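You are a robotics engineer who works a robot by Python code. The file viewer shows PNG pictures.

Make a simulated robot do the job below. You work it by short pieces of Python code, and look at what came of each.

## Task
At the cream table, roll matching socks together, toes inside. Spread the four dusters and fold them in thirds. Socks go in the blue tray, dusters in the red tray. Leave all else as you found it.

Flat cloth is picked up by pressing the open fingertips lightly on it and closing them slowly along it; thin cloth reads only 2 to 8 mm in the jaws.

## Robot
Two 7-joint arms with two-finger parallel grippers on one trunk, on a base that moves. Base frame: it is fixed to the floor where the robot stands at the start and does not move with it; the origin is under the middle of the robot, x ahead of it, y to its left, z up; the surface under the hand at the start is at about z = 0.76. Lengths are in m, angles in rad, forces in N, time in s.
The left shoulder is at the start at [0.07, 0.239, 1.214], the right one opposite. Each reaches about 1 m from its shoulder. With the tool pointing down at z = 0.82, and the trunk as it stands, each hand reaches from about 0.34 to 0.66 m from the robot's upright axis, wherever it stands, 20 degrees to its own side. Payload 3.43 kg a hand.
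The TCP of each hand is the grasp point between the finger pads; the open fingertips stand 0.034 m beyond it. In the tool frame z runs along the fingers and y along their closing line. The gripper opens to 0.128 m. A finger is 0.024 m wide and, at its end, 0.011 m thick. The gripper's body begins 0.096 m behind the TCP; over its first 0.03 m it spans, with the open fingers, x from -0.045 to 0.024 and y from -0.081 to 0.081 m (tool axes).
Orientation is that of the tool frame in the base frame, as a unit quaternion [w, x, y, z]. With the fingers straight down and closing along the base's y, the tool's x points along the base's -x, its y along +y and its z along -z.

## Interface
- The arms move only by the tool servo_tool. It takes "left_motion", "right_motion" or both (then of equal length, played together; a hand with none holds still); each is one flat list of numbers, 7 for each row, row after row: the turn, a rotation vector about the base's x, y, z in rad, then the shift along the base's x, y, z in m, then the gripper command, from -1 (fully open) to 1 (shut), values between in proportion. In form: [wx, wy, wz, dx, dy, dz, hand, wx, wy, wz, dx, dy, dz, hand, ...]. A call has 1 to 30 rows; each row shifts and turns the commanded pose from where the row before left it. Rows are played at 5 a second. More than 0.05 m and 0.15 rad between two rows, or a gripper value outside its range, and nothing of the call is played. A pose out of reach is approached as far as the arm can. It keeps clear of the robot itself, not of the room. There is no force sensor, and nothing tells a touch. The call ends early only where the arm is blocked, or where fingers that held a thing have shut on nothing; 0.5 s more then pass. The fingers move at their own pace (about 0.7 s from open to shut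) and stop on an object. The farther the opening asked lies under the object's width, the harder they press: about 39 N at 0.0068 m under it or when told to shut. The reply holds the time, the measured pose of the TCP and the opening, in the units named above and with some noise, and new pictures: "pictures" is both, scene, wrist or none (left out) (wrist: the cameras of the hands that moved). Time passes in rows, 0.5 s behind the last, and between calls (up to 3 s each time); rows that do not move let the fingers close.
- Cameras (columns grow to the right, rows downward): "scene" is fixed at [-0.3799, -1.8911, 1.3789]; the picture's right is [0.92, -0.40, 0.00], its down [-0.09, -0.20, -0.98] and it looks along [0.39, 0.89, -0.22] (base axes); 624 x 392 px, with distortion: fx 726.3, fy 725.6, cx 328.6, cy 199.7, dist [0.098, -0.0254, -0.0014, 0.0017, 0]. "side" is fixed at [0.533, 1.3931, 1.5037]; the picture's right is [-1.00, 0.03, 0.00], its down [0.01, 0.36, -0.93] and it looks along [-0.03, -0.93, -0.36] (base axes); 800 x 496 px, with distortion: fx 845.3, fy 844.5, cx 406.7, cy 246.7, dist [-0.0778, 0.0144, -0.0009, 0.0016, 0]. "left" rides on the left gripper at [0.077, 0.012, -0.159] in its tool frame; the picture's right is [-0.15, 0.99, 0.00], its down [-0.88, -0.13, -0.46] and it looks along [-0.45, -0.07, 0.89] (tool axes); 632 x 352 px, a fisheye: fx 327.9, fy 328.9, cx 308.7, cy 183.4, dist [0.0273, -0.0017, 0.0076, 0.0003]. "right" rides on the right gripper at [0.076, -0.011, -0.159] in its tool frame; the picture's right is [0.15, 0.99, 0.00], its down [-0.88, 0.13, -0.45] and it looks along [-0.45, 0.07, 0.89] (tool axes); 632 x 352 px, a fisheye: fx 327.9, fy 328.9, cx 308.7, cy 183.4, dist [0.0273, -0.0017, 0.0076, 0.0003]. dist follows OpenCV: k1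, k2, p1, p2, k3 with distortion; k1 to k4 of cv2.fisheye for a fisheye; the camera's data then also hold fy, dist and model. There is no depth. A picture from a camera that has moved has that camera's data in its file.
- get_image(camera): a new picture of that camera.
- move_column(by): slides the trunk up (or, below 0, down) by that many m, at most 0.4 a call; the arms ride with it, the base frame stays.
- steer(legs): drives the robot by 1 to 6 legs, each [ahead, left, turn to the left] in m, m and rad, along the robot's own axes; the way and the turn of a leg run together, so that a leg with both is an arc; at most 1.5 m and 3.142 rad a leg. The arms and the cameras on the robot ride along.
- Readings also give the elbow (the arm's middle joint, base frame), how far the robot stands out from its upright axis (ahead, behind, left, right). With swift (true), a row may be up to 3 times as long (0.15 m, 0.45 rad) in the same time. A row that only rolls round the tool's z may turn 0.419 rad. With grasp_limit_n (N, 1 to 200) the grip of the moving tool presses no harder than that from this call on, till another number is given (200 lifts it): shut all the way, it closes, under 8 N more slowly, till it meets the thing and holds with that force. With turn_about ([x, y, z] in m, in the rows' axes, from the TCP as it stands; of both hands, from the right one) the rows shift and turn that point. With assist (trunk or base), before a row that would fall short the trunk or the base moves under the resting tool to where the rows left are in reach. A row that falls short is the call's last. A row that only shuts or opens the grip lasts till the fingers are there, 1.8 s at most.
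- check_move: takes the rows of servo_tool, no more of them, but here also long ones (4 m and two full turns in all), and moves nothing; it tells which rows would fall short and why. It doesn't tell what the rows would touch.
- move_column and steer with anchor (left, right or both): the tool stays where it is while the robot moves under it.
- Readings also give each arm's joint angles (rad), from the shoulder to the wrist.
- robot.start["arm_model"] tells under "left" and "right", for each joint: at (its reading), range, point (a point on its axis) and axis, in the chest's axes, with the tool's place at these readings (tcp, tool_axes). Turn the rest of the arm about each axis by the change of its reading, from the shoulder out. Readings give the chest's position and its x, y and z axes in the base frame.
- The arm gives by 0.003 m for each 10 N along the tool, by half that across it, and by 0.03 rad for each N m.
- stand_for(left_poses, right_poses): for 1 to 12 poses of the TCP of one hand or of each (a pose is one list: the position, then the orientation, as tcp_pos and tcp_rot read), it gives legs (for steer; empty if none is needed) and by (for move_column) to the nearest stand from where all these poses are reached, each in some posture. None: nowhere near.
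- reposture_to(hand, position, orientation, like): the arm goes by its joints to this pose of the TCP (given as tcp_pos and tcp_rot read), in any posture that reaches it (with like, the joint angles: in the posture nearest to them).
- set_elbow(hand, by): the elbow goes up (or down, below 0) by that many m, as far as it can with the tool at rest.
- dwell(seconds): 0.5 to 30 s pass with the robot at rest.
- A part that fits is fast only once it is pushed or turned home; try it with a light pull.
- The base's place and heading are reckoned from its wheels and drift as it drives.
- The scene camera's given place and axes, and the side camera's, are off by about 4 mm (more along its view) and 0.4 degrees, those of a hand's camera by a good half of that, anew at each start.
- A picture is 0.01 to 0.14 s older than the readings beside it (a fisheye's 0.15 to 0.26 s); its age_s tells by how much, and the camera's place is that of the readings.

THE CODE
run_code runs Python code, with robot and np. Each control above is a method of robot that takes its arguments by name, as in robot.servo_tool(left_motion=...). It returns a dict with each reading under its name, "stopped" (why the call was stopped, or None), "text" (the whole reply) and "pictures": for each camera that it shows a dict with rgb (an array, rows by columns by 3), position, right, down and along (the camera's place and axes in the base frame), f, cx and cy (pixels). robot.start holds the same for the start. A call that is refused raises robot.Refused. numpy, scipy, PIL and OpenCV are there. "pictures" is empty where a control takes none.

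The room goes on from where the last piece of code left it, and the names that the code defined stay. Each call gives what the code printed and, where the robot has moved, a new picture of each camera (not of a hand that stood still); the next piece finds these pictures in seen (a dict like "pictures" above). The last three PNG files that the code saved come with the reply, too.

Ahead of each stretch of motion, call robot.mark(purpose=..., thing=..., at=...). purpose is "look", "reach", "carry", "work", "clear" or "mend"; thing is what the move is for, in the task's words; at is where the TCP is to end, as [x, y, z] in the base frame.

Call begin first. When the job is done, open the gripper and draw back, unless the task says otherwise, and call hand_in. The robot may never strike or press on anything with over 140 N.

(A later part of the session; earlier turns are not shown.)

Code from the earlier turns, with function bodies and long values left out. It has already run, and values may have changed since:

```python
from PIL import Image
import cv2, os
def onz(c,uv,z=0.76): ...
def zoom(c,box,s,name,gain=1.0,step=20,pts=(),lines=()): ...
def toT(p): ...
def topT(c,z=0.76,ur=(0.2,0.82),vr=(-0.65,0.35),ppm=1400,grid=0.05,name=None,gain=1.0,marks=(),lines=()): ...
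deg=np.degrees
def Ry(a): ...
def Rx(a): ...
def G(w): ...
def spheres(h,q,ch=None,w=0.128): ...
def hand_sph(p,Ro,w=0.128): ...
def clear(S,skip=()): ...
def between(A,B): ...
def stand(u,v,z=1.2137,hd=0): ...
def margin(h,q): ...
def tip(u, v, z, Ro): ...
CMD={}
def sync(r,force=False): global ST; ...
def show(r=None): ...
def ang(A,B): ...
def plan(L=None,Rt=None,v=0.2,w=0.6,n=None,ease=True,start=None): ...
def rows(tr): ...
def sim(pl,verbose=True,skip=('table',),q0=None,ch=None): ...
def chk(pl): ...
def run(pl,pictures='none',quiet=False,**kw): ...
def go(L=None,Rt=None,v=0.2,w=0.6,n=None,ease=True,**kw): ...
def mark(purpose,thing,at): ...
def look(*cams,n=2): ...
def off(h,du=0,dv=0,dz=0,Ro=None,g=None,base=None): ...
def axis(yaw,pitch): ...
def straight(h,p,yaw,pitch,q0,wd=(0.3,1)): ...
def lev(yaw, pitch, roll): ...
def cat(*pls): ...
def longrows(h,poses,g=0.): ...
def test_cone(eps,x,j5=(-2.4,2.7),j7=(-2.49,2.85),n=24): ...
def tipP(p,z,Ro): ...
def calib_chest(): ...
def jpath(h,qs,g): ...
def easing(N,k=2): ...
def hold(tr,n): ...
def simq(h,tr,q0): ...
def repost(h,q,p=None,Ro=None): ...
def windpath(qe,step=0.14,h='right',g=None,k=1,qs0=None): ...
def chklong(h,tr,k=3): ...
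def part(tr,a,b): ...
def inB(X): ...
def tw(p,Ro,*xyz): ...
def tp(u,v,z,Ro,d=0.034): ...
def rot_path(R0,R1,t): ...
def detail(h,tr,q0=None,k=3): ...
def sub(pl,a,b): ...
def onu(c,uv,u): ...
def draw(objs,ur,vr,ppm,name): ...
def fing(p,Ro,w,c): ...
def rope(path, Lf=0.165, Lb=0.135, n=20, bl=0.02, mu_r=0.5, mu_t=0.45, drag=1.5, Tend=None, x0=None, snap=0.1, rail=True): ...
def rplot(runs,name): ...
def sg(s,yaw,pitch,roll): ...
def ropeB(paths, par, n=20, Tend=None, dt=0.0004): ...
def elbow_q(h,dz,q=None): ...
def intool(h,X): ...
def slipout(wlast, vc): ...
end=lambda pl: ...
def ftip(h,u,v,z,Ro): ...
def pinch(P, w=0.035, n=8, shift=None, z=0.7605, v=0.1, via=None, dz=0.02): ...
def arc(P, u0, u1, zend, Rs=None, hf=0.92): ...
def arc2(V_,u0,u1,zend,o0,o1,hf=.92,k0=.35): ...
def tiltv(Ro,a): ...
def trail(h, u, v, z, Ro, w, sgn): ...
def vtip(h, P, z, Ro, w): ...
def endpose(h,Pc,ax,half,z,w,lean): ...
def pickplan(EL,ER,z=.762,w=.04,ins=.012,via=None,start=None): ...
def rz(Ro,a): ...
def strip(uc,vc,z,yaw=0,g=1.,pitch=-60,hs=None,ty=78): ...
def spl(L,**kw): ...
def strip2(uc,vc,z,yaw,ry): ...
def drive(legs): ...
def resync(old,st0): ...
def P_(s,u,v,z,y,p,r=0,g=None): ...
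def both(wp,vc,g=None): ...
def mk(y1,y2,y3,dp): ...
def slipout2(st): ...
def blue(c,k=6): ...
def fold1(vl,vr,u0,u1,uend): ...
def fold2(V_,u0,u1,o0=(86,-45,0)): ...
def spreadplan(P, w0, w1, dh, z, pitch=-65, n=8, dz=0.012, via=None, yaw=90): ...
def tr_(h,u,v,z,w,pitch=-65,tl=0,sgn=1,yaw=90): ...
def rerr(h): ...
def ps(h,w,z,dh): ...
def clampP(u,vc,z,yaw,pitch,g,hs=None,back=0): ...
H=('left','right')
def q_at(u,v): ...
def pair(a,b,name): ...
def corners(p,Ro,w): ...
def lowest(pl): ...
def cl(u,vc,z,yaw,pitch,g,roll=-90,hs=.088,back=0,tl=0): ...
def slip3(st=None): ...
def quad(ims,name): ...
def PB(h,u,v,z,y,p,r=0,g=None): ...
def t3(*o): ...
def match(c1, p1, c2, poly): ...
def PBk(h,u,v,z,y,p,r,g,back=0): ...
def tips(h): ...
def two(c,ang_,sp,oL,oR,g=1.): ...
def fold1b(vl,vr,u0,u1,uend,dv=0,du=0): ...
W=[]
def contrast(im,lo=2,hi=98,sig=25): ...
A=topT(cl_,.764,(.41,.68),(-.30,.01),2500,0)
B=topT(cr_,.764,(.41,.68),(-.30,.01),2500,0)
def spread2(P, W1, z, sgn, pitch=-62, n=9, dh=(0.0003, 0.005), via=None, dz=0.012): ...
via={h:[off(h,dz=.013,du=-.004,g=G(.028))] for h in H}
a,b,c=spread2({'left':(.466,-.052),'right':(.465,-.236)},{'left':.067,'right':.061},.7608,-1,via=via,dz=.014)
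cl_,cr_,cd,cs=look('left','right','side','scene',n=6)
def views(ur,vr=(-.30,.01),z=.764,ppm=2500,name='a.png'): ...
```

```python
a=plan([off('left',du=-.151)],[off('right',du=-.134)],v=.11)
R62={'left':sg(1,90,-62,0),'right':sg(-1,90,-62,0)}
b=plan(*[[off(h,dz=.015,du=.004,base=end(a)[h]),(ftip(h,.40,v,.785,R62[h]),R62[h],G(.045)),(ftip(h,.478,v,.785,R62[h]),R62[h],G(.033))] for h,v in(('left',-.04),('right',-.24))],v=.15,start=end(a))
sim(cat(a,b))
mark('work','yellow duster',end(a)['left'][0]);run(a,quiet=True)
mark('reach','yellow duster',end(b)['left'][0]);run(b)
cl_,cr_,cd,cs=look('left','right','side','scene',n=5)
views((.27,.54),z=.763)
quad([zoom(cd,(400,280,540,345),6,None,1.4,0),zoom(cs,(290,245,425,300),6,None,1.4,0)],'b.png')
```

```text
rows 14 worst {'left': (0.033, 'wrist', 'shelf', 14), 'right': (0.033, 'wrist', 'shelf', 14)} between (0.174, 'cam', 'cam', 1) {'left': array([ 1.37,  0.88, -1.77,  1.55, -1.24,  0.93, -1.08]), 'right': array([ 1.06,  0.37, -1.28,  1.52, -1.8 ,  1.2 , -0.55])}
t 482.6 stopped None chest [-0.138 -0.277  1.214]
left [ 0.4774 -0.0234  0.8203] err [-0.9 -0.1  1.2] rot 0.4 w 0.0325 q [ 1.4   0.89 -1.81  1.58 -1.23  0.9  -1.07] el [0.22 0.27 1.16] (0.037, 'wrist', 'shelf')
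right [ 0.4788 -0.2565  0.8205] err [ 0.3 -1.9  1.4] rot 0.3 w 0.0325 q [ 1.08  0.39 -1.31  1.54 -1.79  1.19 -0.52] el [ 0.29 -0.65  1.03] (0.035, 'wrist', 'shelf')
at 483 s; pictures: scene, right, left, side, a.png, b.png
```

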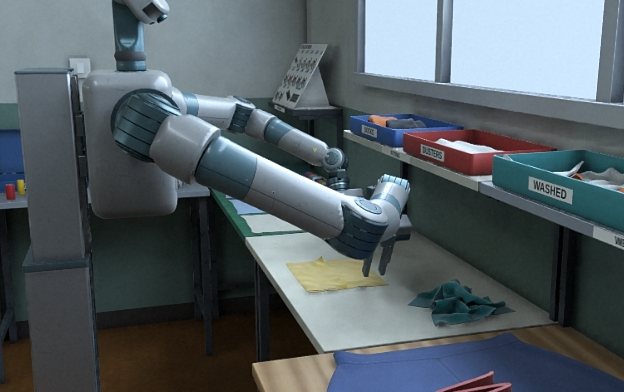

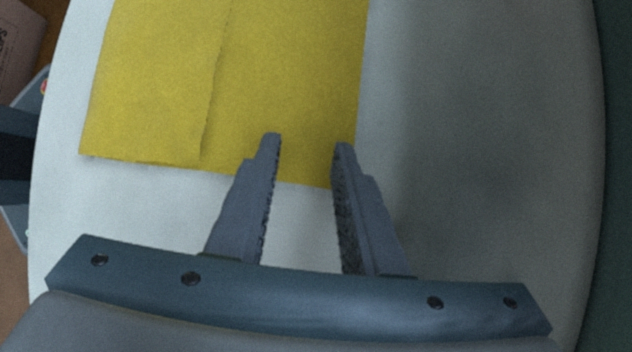

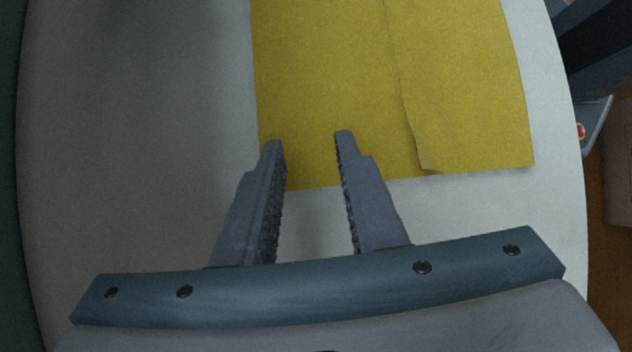

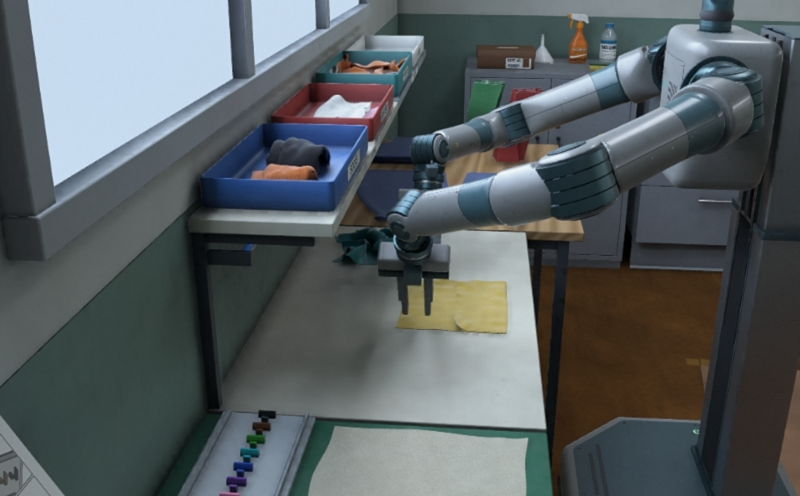

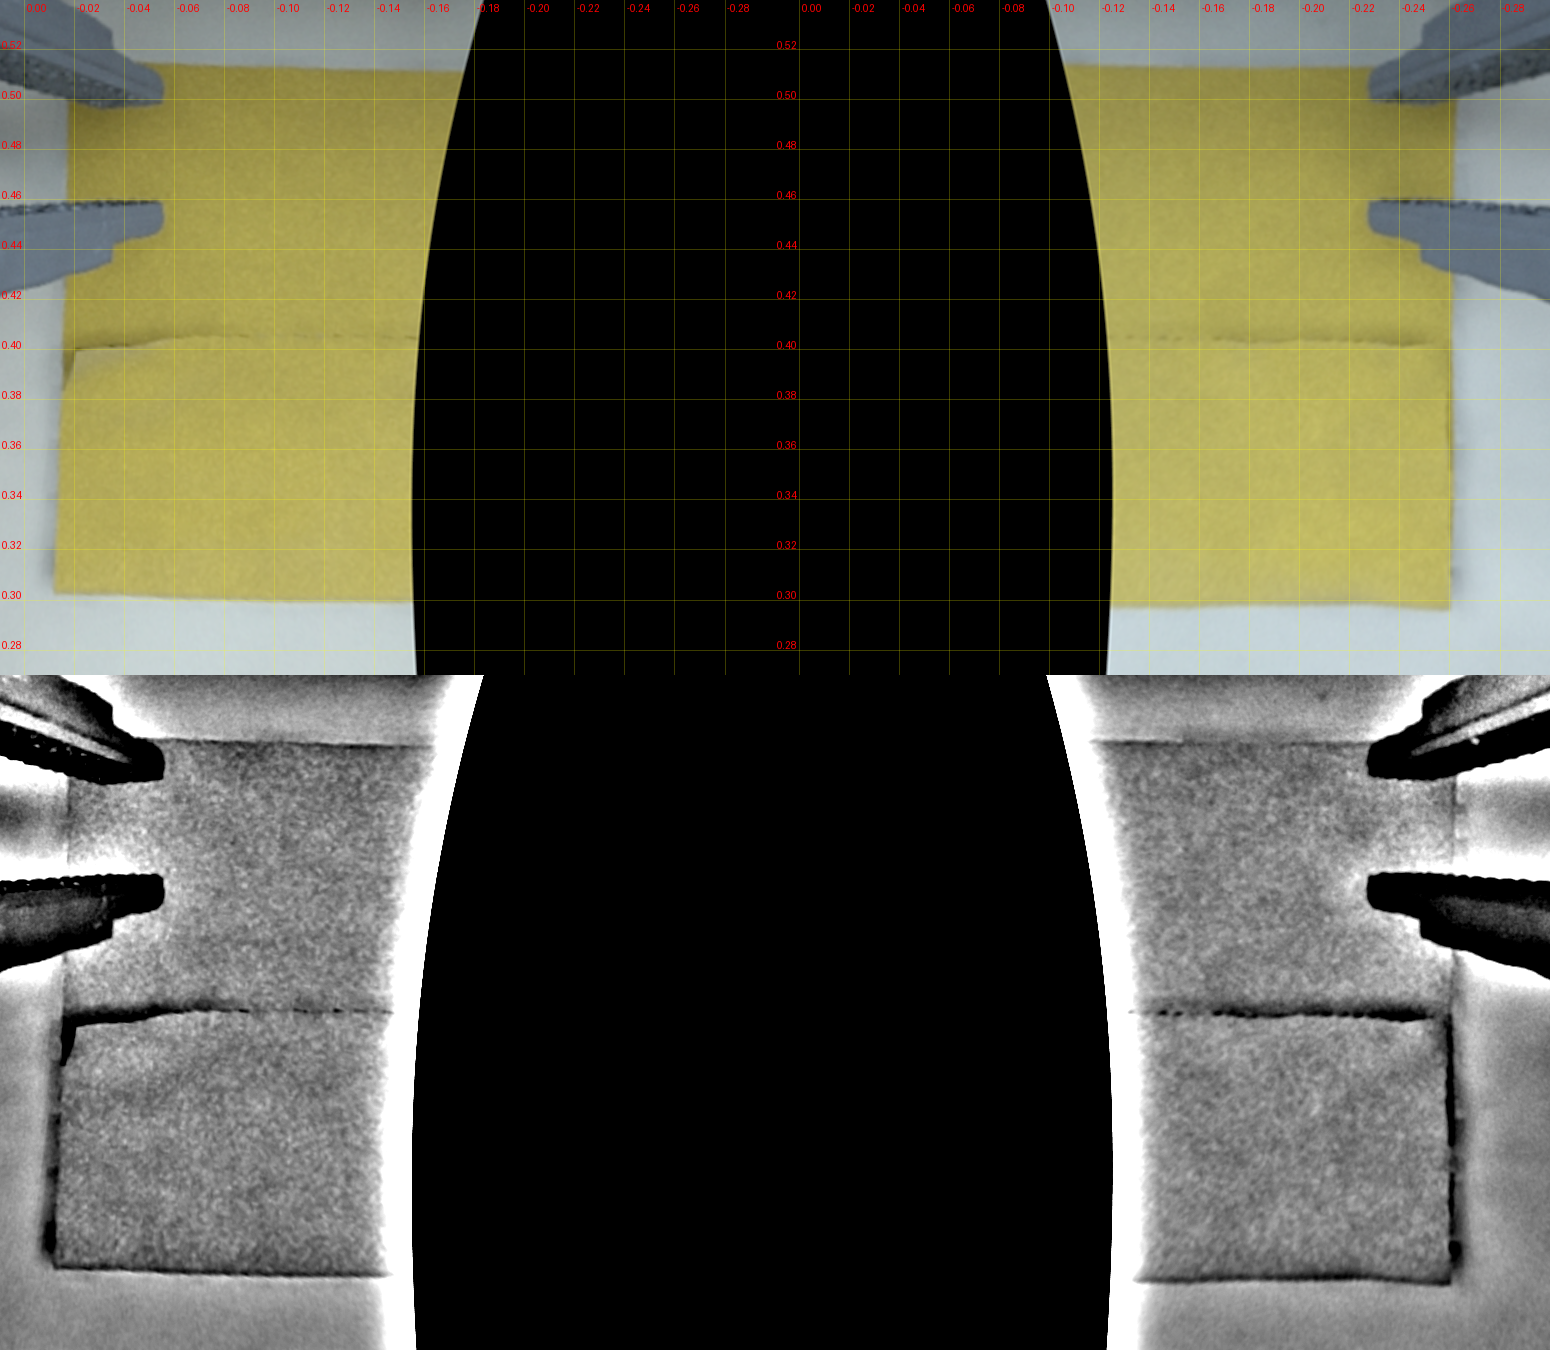

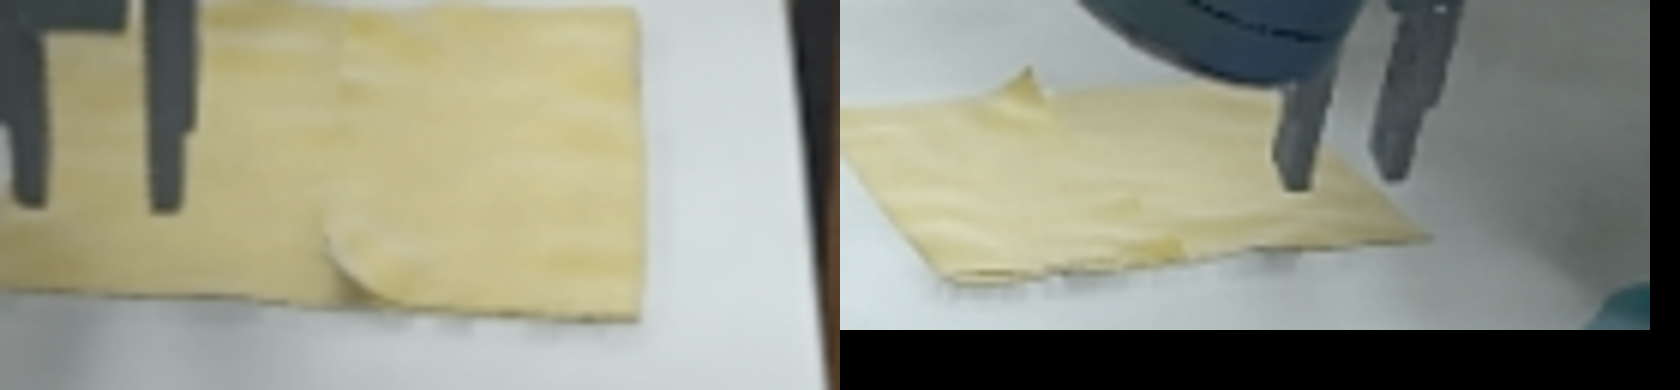

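```python
a,b,c=pinch({'left':(.4915,-.040,R62['left']),'right':(.490,-.238,R62['right'])},w=.033,shift={'left':(-.015,0),'right':(-.015,0)},z=.7606,dz=.012)
abc=cat(a,b,c);sim(abc);run(abc)
cl_,cr_=look('left','right')
pair(zoom(cl_,(170,30,450,260),2.8,None,step=0),zoom(cr_,(170,30,450,260),2.8,None,step=0),'a.png')
```

```text
rows 14 worst {'left': (0.027, 'wrist', 'shelf', 2), 'right': (0.028, 'wrist', 'shelf', 2)} between (0.188, 'cam', 'cam', 2) {'left': array([ 1.36,  0.86, -1.82,  1.53, -1.23,  0.88, -1.11]), 'right': array([ 1.05,  0.37, -1.32,  1.5 , -1.8 ,  1.16, -0.56])}
t 485.7 stopped None chest [-0.138 -0.277  1.214]
left [ 0.4767 -0.0244  0.7974] err [-0.1 -1.1  2.7] rot 0.4 w 0.0023 q [ 1.36  0.88 -1.81  1.56 -1.25  0.87 -1.09] el [0.22 0.27 1.14] (0.048, 'wrist', 'shelf')
right [ 0.4767 -0.255   0.7983] err [ 1.2 -2.3  3.6] rot 0.6 w 0.0026 q [ 1.05  0.38 -1.32  1.52 -1.82  1.16 -0.54] el [ 0.28 -0.65  1.02] (0.049, 'wrist', 'shelf')
at 486 s; pictures: scene, right, left, side, a.png
```

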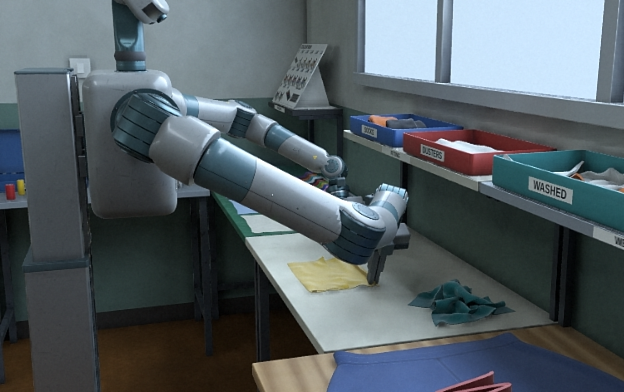

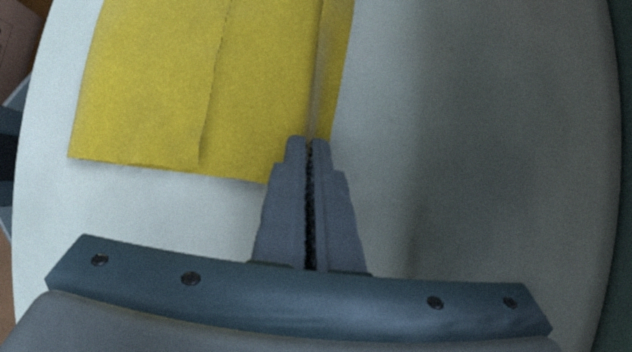

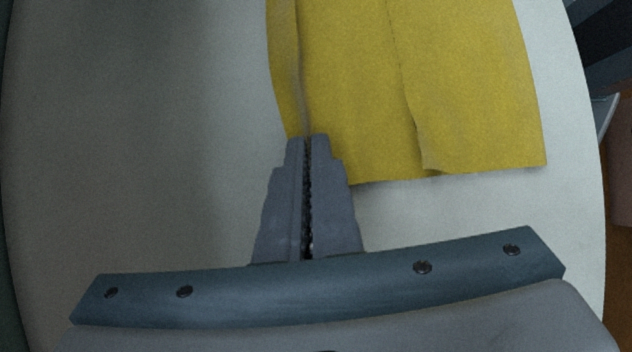

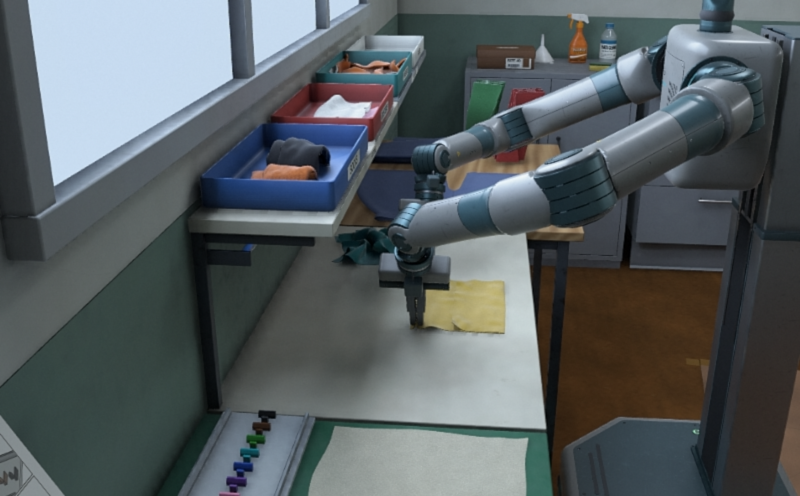

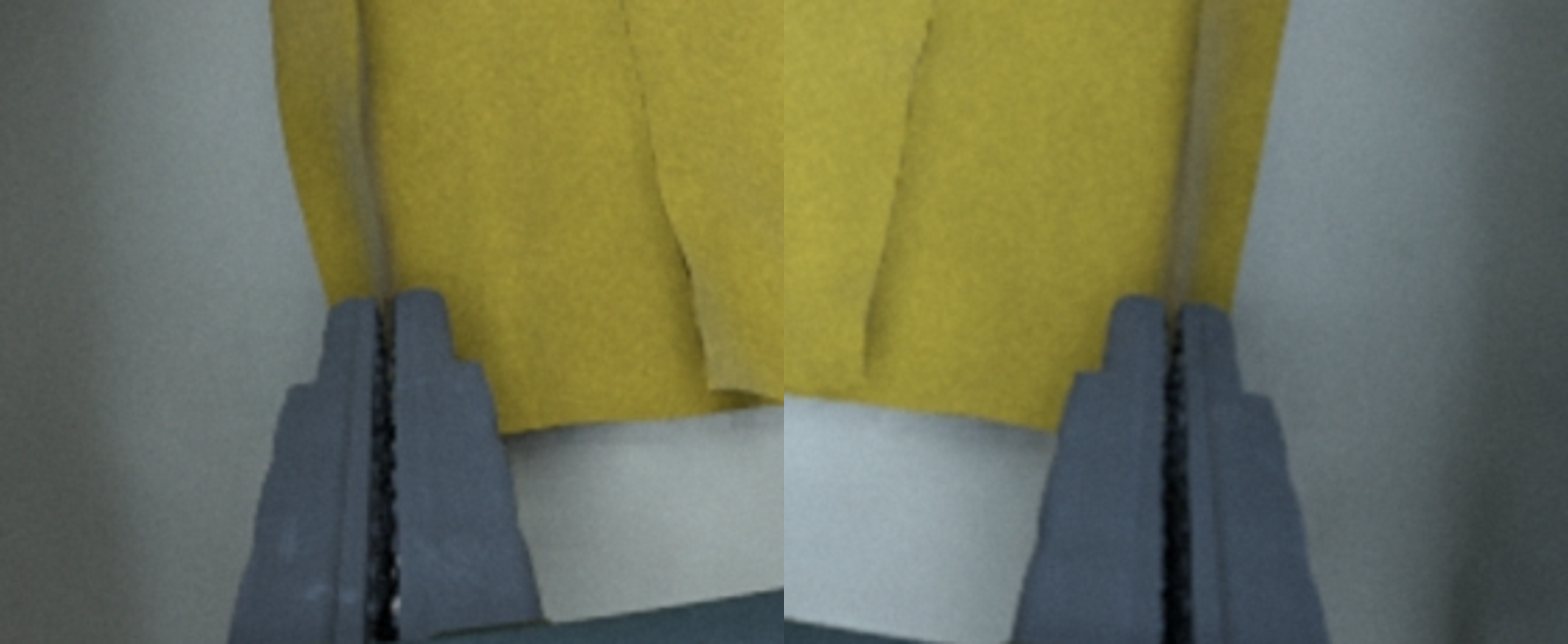

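```python
W=arc2({'left':(-.040,-.038),'right':(-.238,-.2365)},.476,.355,.774,(90,-62,0),(90,-65,0))
a=plan(W['left'],W['right'],v=.11);sim(a)
mark('work','yellow duster',end(a)['left'][0]);run(a)
cl_,cr_,cd,cs=look('left','right','side','scene',n=5)
views((.26,.46),z=.766)
quad([zoom(cd,(400,280,540,345),6,None,1.4,0),zoom(cs,(270,245,405,300),6,None,1.4,0)],'b.png')
```

```text
rows 9 worst {'left': (0.043, 'wrist', 'shelf', 1), 'right': (0.044, 'wrist', 'shelf', 1)} between (0.167, 'cam', 'cam', 9) {'left': array([ 1.4 ,  1.05, -1.91,  1.97, -1.54,  0.82, -0.75]), 'right': array([ 1.01,  0.45, -1.38,  1.91, -1.99,  1.24, -0.19])}
t 488.0 stopped None chest [-0.139 -0.277  1.215]
left [ 0.355  -0.024   0.8101] err [-0.3 -1.1  1.8] rot 0.2 w 0.0023 q [ 1.43  1.05 -1.94  1.99 -1.54  0.8  -0.74] el [0.16 0.32 1.17] (0.155, 'wrist', 'shelf')
right [ 0.3557 -0.2513  0.8097] err [ 0.2 -1.8  1.4] rot 0.4 w 0.0026 q [ 1.01  0.45 -1.38  1.93 -2.    1.24 -0.18] el [ 0.27 -0.68  1.01] (0.121, 'body', 'tealD')
at 488 s; pictures: scene, right, left, side, a.png, b.png
```

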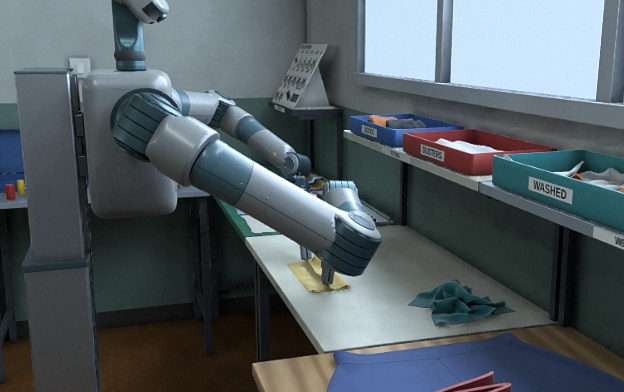

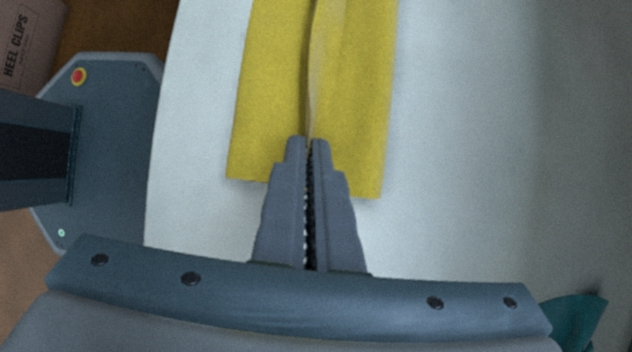

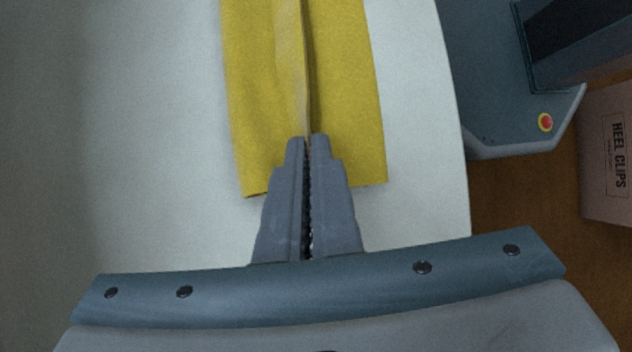

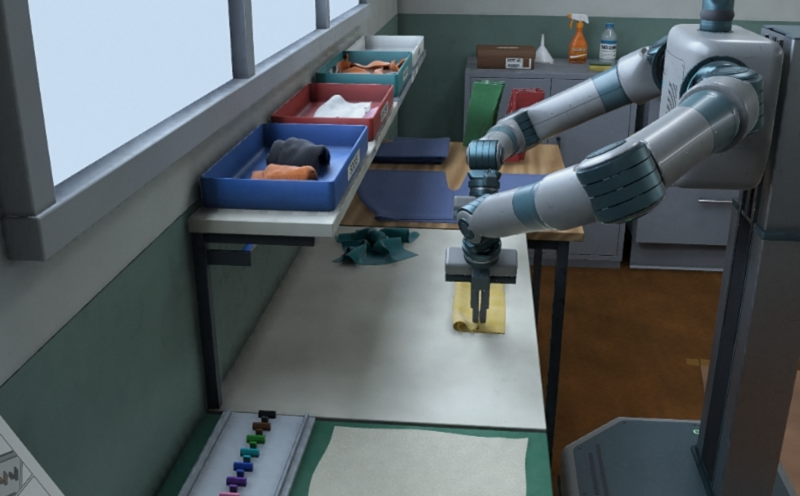

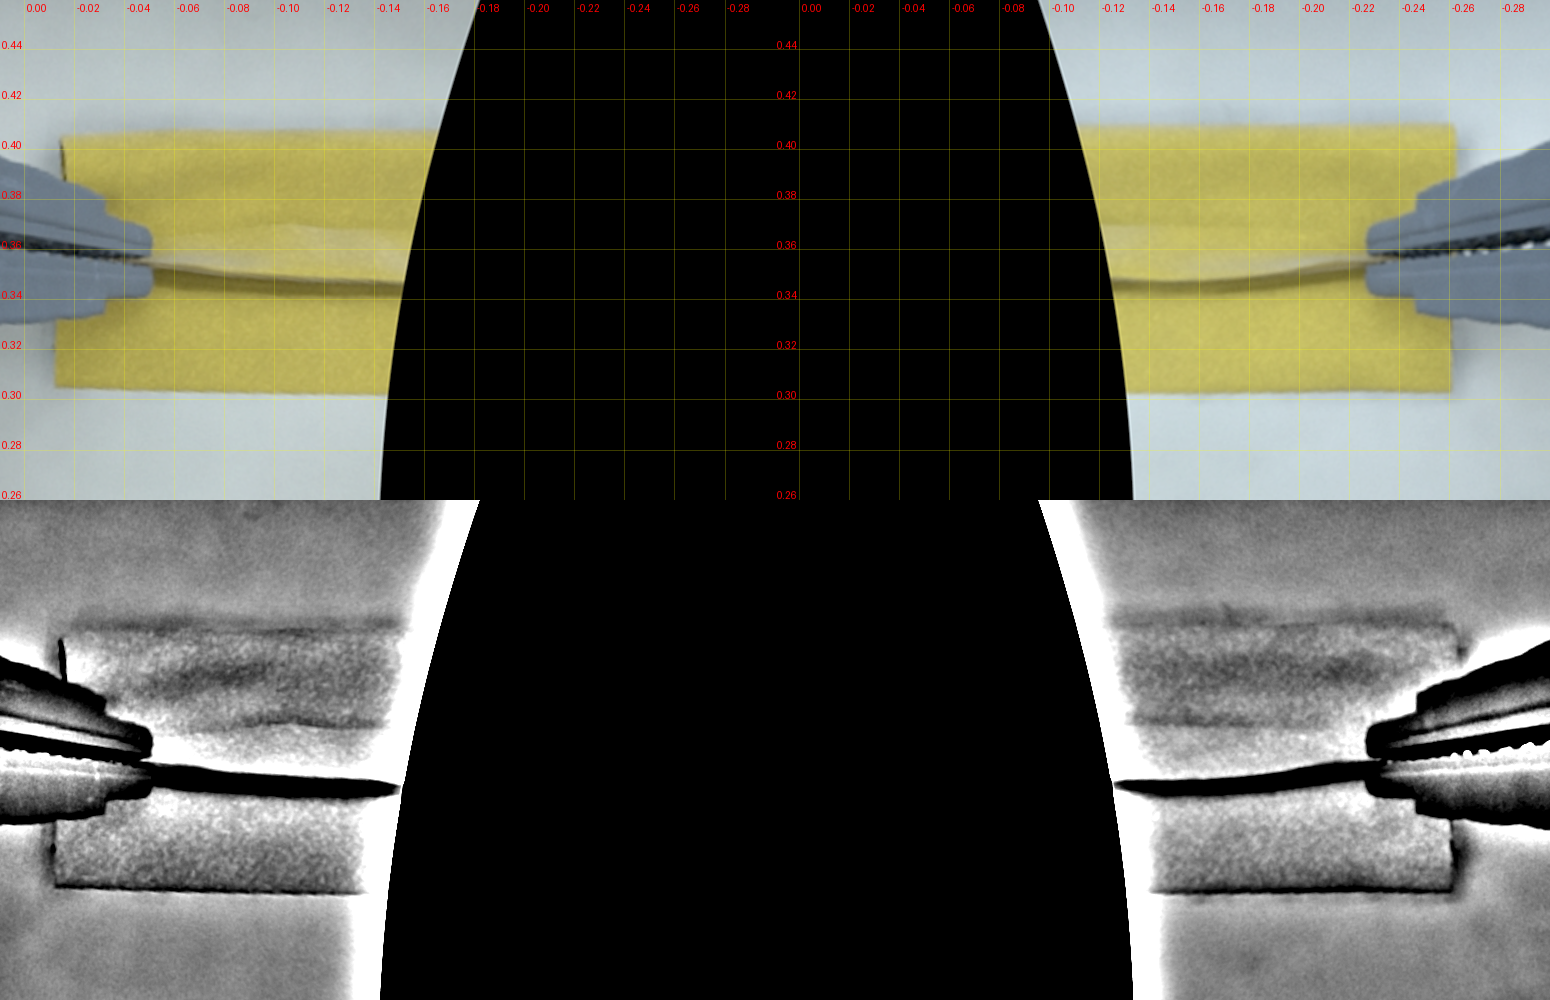

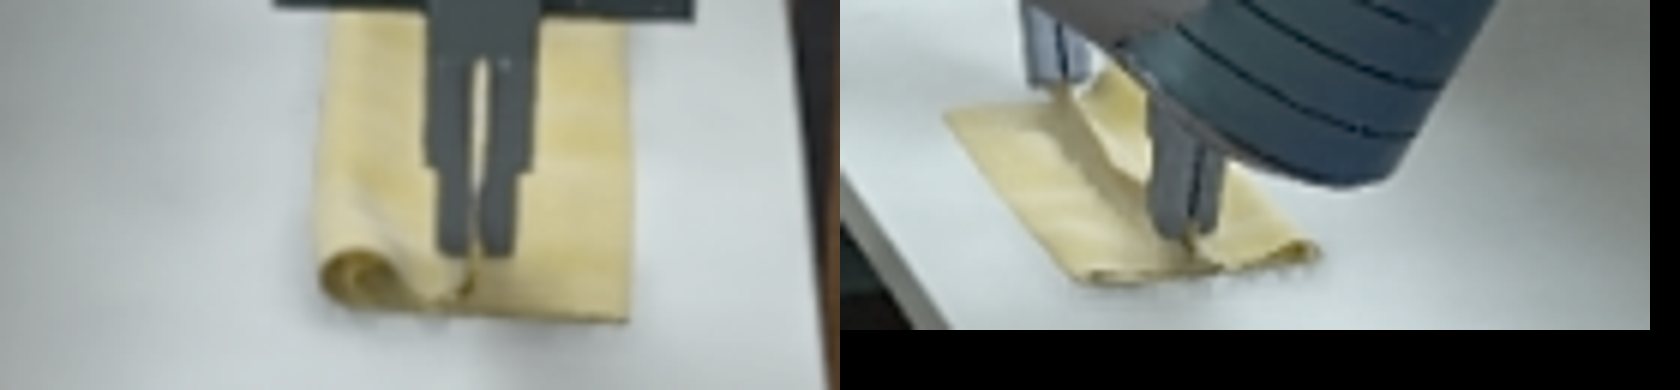

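```python
r0=plan(*[[off(h,dz=.003,g=G(.018))] for h in H],n=3,ease=False)
sv=dict(CMD);CMD.update(end(r0))
via={h:[off(h,dz=.014,du=.003,g=G(.02))] for h in H}
a,b,c=spread2({'left':(.3955,-.044),'right':(.3965,-.232)},{'left':.066,'right':.066},.7615,1,pitch=-65,via=via,dz=.024)
CMD.update(sv)
pl=cat(r0,a,b,c);sim(pl);print(lowest(pl)['left'])
mark('work','yellow duster',end(c)['left'][0])
run(pl)
cl_,cr_,cd,cs=look('left','right','side','scene',n=6)
views((.26,.46),z=.765)
quad([zoom(cd,(400,280,540,345),6,None,1.4,0),zoom(cs,(270,245,405,300),6,None,1.4,0)],'b.png')
```

```text
rows 19 worst {'left': (0.105, 'body', 'table', 13), 'right': (0.089, 'body', 'tealD', 10)} between (0.156, 'cam', 'cam', 7) {'left': array([ 1.41,  0.99, -1.93,  1.89, -1.44,  0.84, -0.8 ]), 'right': array([ 1.01,  0.42, -1.37,  1.82, -1.91,  1.23, -0.26])}
[0.772, 0.773, 0.774, 0.775, 0.787, 0.789, 0.787, 0.784, 0.778, 0.765, 0.76, 0.76, 0.76, 0.76, 0.76, 0.76, 0.76, 0.76, 0.76, 0.76]
t 492.4 stopped None chest [-0.139 -0.277  1.214]
left [ 0.365  -0.0306  0.8018] err [ 0.2 -1.6  3.2] rot 0.6 w 0.0663 q [ 1.41  1.   -1.92  1.92 -1.47  0.84 -0.77] el [0.18 0.3  1.16] (0.136, 'wrist', 'shelf')
right [ 0.3674 -0.2472  0.8027] err [ 1.3 -2.2  4.1] rot 0.7 w 0.0663 q [ 1.01  0.43 -1.37  1.85 -1.92  1.24 -0.24] el [ 0.27 -0.67  1.01] (0.107, 'body', 'tealD')
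at 492 s; pictures: scene, right, left, side, a.png, b.png
```

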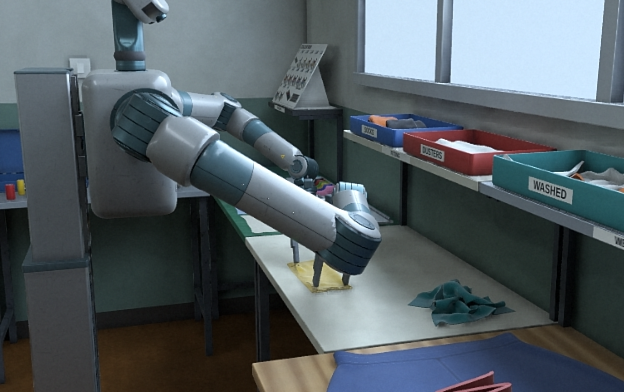

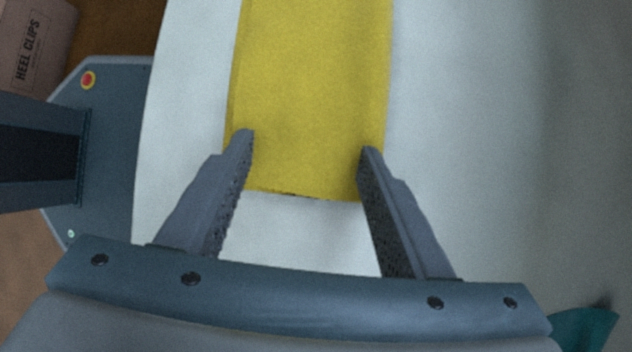

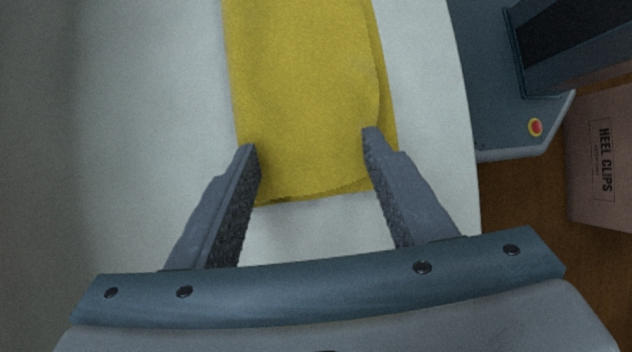

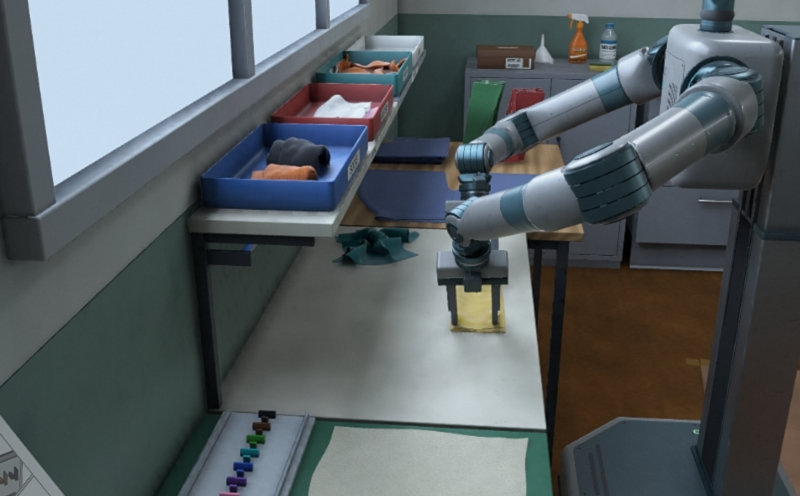

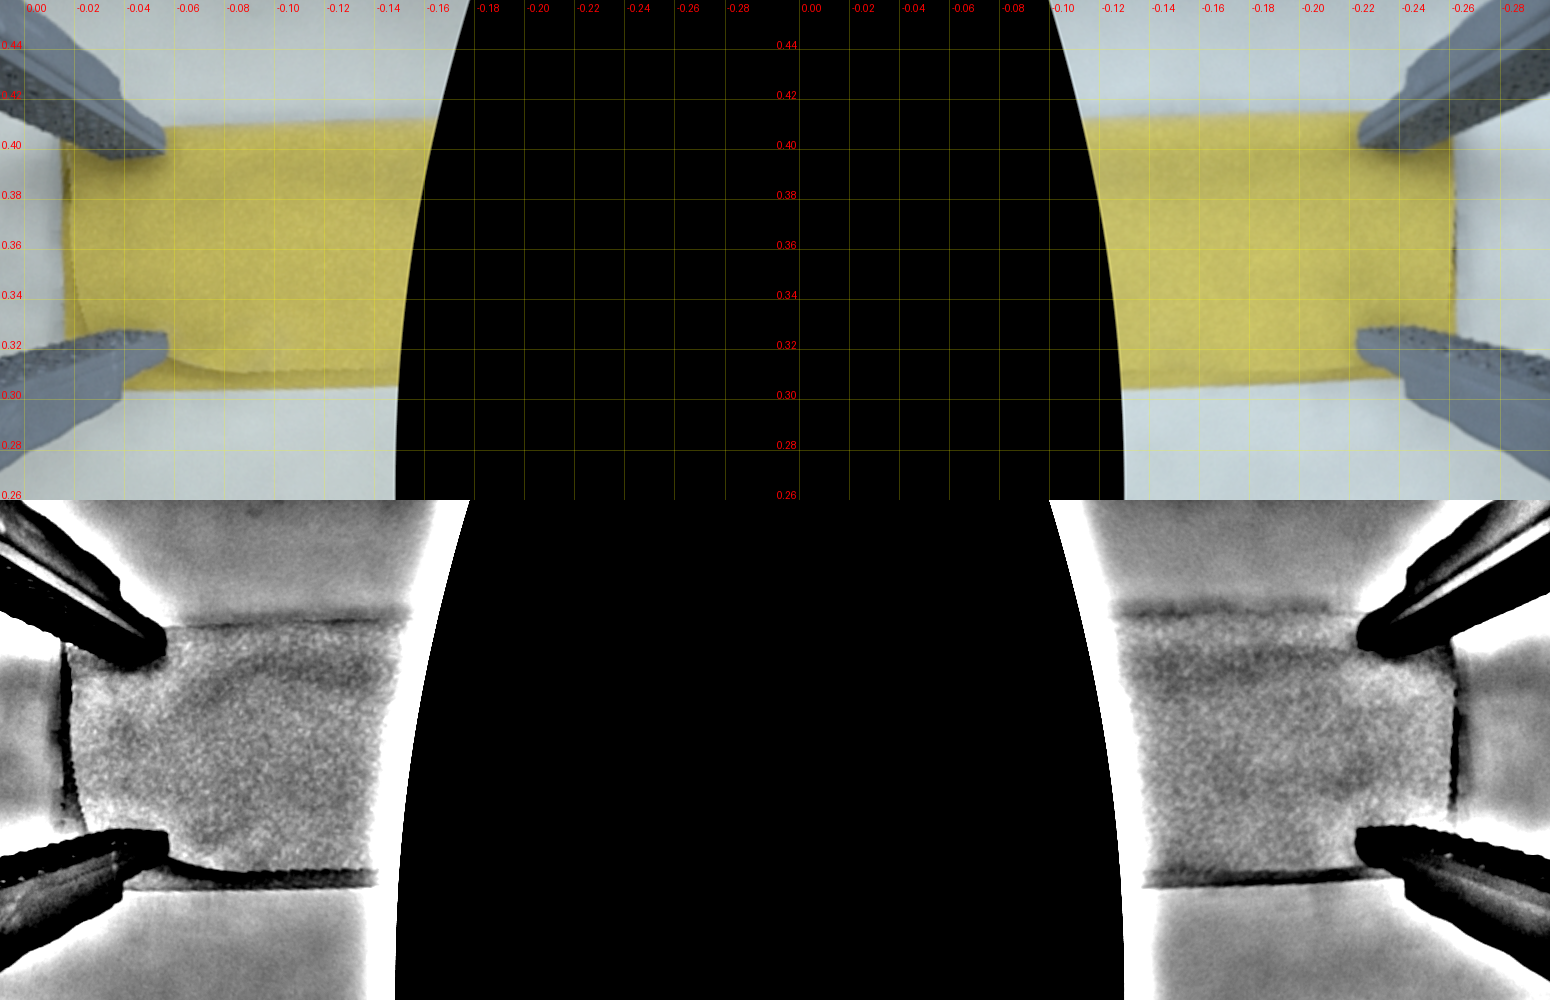

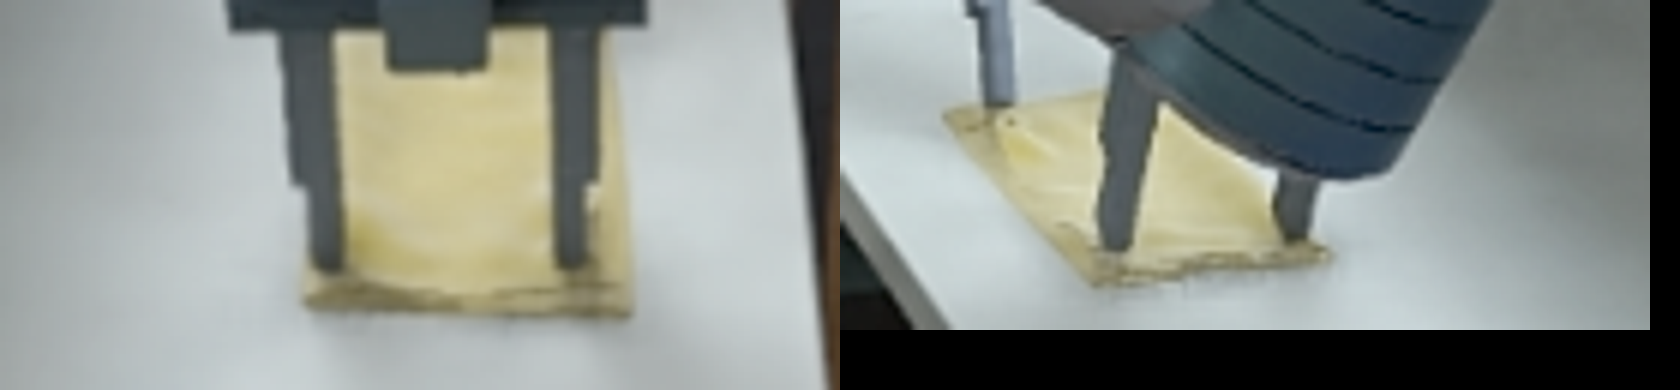

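```python
lv={'left':tr_('left',.3955,-.044,.7621,.066,-65,0,1),'right':tr_('right',.3965,-.232,.7621,.066,-65,0,1)}
a=plan([lv['left']],[lv['right']],n=2,ease=False)
sl=plan([off('left',du=-.094,base=end(a)['left'])],[off('right',du=-.0985,base=end(a)['right'])],v=.1,start=end(a))
VG=-.138
up=[off(h,dz=.02,base=end(sl)[h]) for h in H]
b=spl([up,cl(.227,VG,.815,88.5,-48,G(.07),hs=.098)],w=.7,start=end(sl))
q=sim(cat(a,sl,b));print(lowest(b)['left']);detail('right',cat(a,sl,b)['right'],k=8)
mark('carry','yellow duster',end(sl)['left'][0]);run(cat(a,sl))
mark('reach','yellow duster',cl(.227,VG,.764,88.5,-45,1)[0][0]);run(b)
cl_,cr_,cd,cs=look('left','right','side','scene')
pair(zoom(cd,(450,230,610,370),5,None,step=0),zoom(cs,(220,210,380,350),5,None,step=0),'b.png')
pair(topT(cl_,.7625,(.16,.36),(-.3,.02),2400,.02),topT(cr_,.7625,(.16,.36),(-.3,.02),2400,.02),'a.png')
```

```text
rows 22 worst {'left': (0.102, 'body', 'table', 22), 'right': (0.045, 'elbow', 'wood', 22)} between (0.147, 'finger', 'finger', 17) {'left': array([ 1.33,  1.37, -1.98,  2.24, -1.35,  0.57,  0.54]), 'right': array([ 0.52,  0.55, -1.02,  2.33, -2.19,  1.28,  1.38])}
[0.76, 0.78, 0.782, 0.783, 0.783, 0.784, 0.783, 0.783, 0.783, 0.783, 0.782, 0.782, 0.782, 0.782, 0.783]
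0 [ 1.01  0.43 -1.37  1.85 -1.92  1.24 -0.24] el [ 0.27 -0.67  1.01] (0.143, 'fore', 'shelf') (0.107, 'body', 'tealD')
8 [ 0.91  0.46 -1.43  2.14 -2.16  1.29  0.01] el [ 0.24 -0.68  0.98] (0.125, 'elbow', 'wood') (0.108, 'body', 'table')
16 [ 0.75  0.51 -1.19  2.21 -2.07  1.3   0.75] el [ 0.2  -0.7   0.94] (0.091, 'elbow', 'wood') (0.112, 'body', 'table')
22 [ 0.52  0.55 -1.02  2.33 -2.19  1.28  1.38] el [ 0.13 -0.72  0.89] (0.045, 'elbow', 'wood') (0.102, 'body', 'table')
t 494.5 stopped None chest [-0.14  -0.277  1.214]
left [ 0.269  -0.0308  0.7996] err [ 0.2 -1.8  3.2] rot 0.7 w 0.0666 q [ 1.38  1.15 -1.99  2.23 -1.82  0.76 -0.5 ] el [0.12 0.34 1.16] (0.245, 'wrist', 'shelf')
right [ 0.2669 -0.2478  0.8002] err [ 1.4 -2.7  3.8] rot 0.6 w 0.0663 q [ 0.92  0.47 -1.44  2.16 -2.18  1.3   0.03] el [ 0.24 -0.68  0.98] (0.13, 'elbow', 'wood')
t 498.2 stopped None chest [-0.14  -0.277  1.214]
left [ 0.226  -0.0176  0.8405] err [-0.7 -1.1  1.8] rot 0.5 w 0.0694 q [ 1.31  1.38 -1.95  2.26 -1.38  0.58  0.58] el [0.03 0.37 1.17] (0.213, 'body', 'green')
right [ 0.2278 -0.2599  0.8405] err [ 0.9 -2.4  1.8] rot 0.4 w 0.0692 q [ 0.54  0.56 -1.03  2.34 -2.18  1.28  1.4 ] el [ 0.13 -0.72  0.9 ] (0.05, 'elbow', 'wood')
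at 498 s; pictures: scene, right, left, side, b.png, a.png
```

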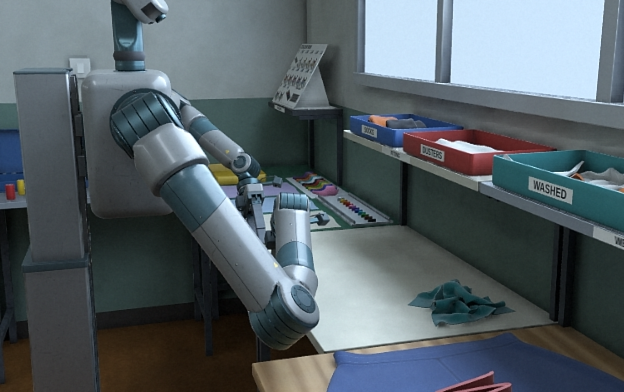

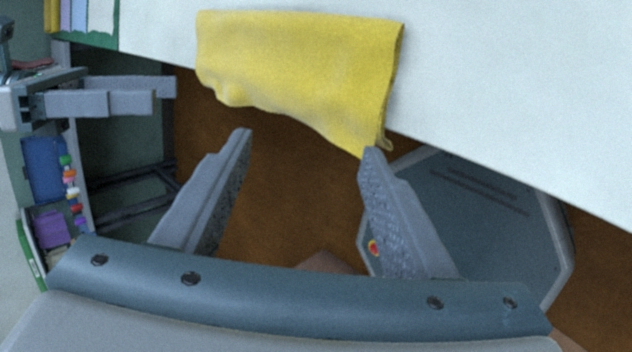

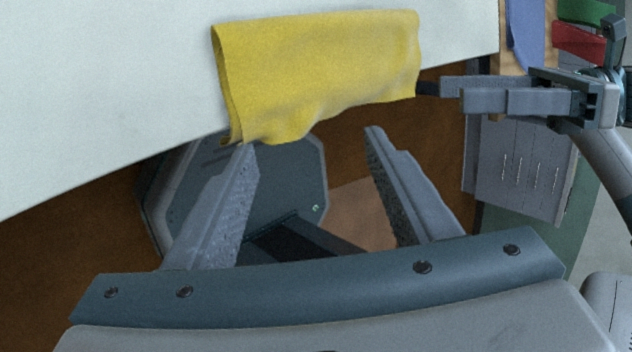

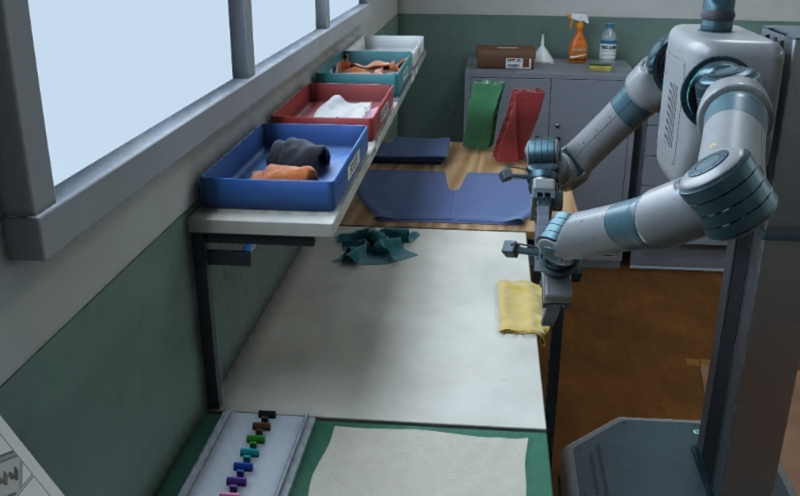

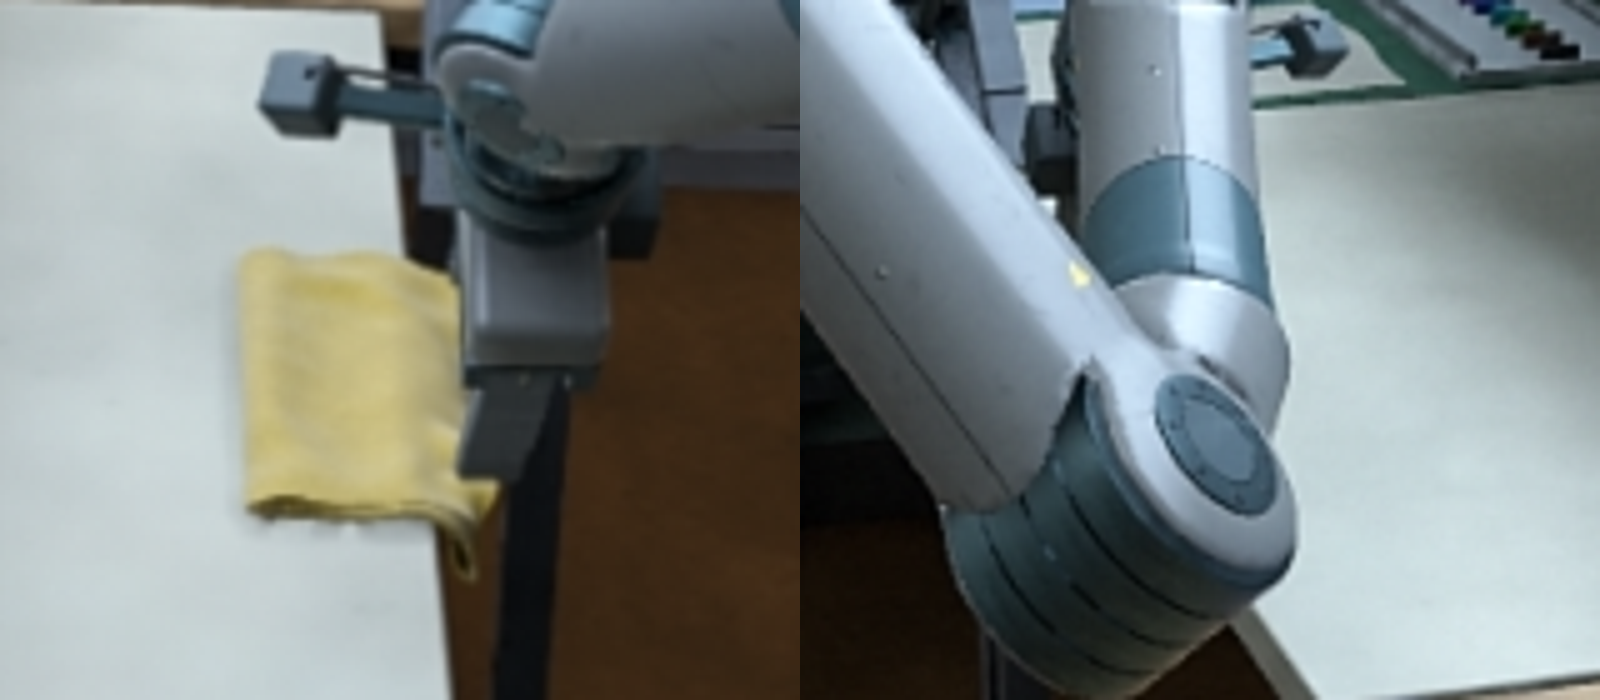

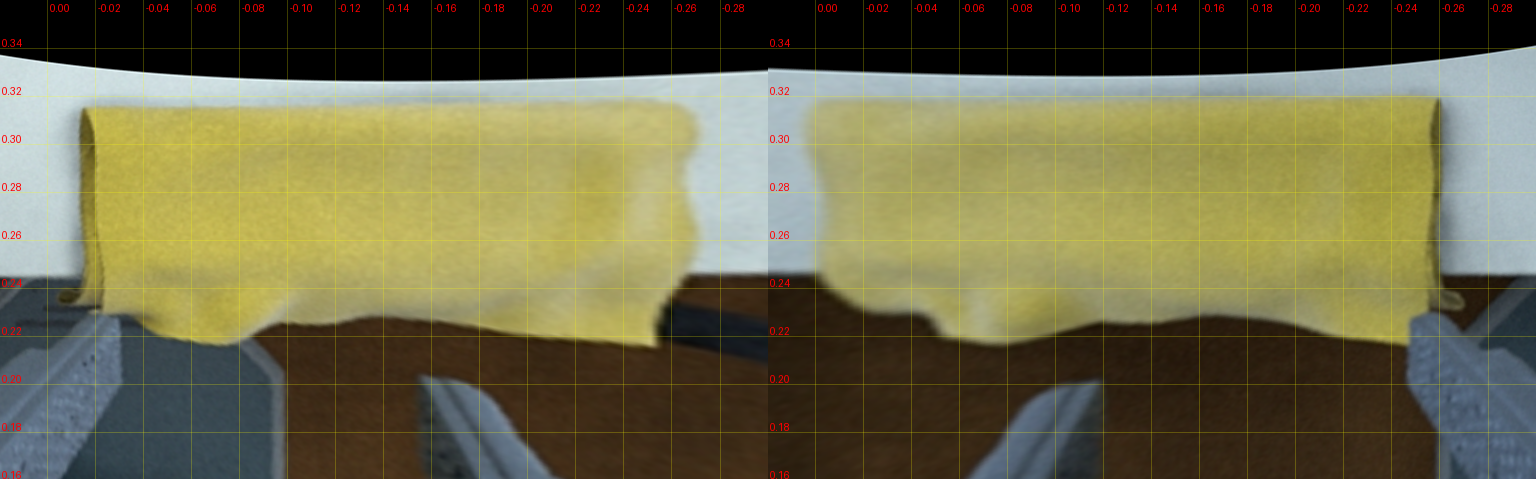

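```python
cl_,cr_,cd=look('left','right','side',n=5)
quad([zoom(cl_,(195,100,335,170),5.5,None,1.2,10),zoom(cr_,(290,100,430,170),5.5,None,1.2,10),zoom(cd,(510,310,570,355),11,None,1.2,5)],'a.png')
print(t3((cl_,(221,144)),(cd,(543.5,345.5))))
for z in(.73,.74,.75): print(z,toT(onz(cr_,(391,150),z)).round(4),toT(onz(cl_,(221,144),z)).round(4))
```

```text
(array([ 0.2275, -0.0148,  0.7404]), [0.0, 0.0])
0.73 [ 0.2204 -0.2549  0.73  ] [ 0.2242 -0.0193  0.73  ]
0.74 [ 0.2239 -0.2594  0.74  ] [ 0.2274 -0.015   0.74  ]
0.75 [ 0.2274 -0.2639  0.75  ] [ 0.2306 -0.0107  0.75  ]
at 498 s; pictures: a.png
```

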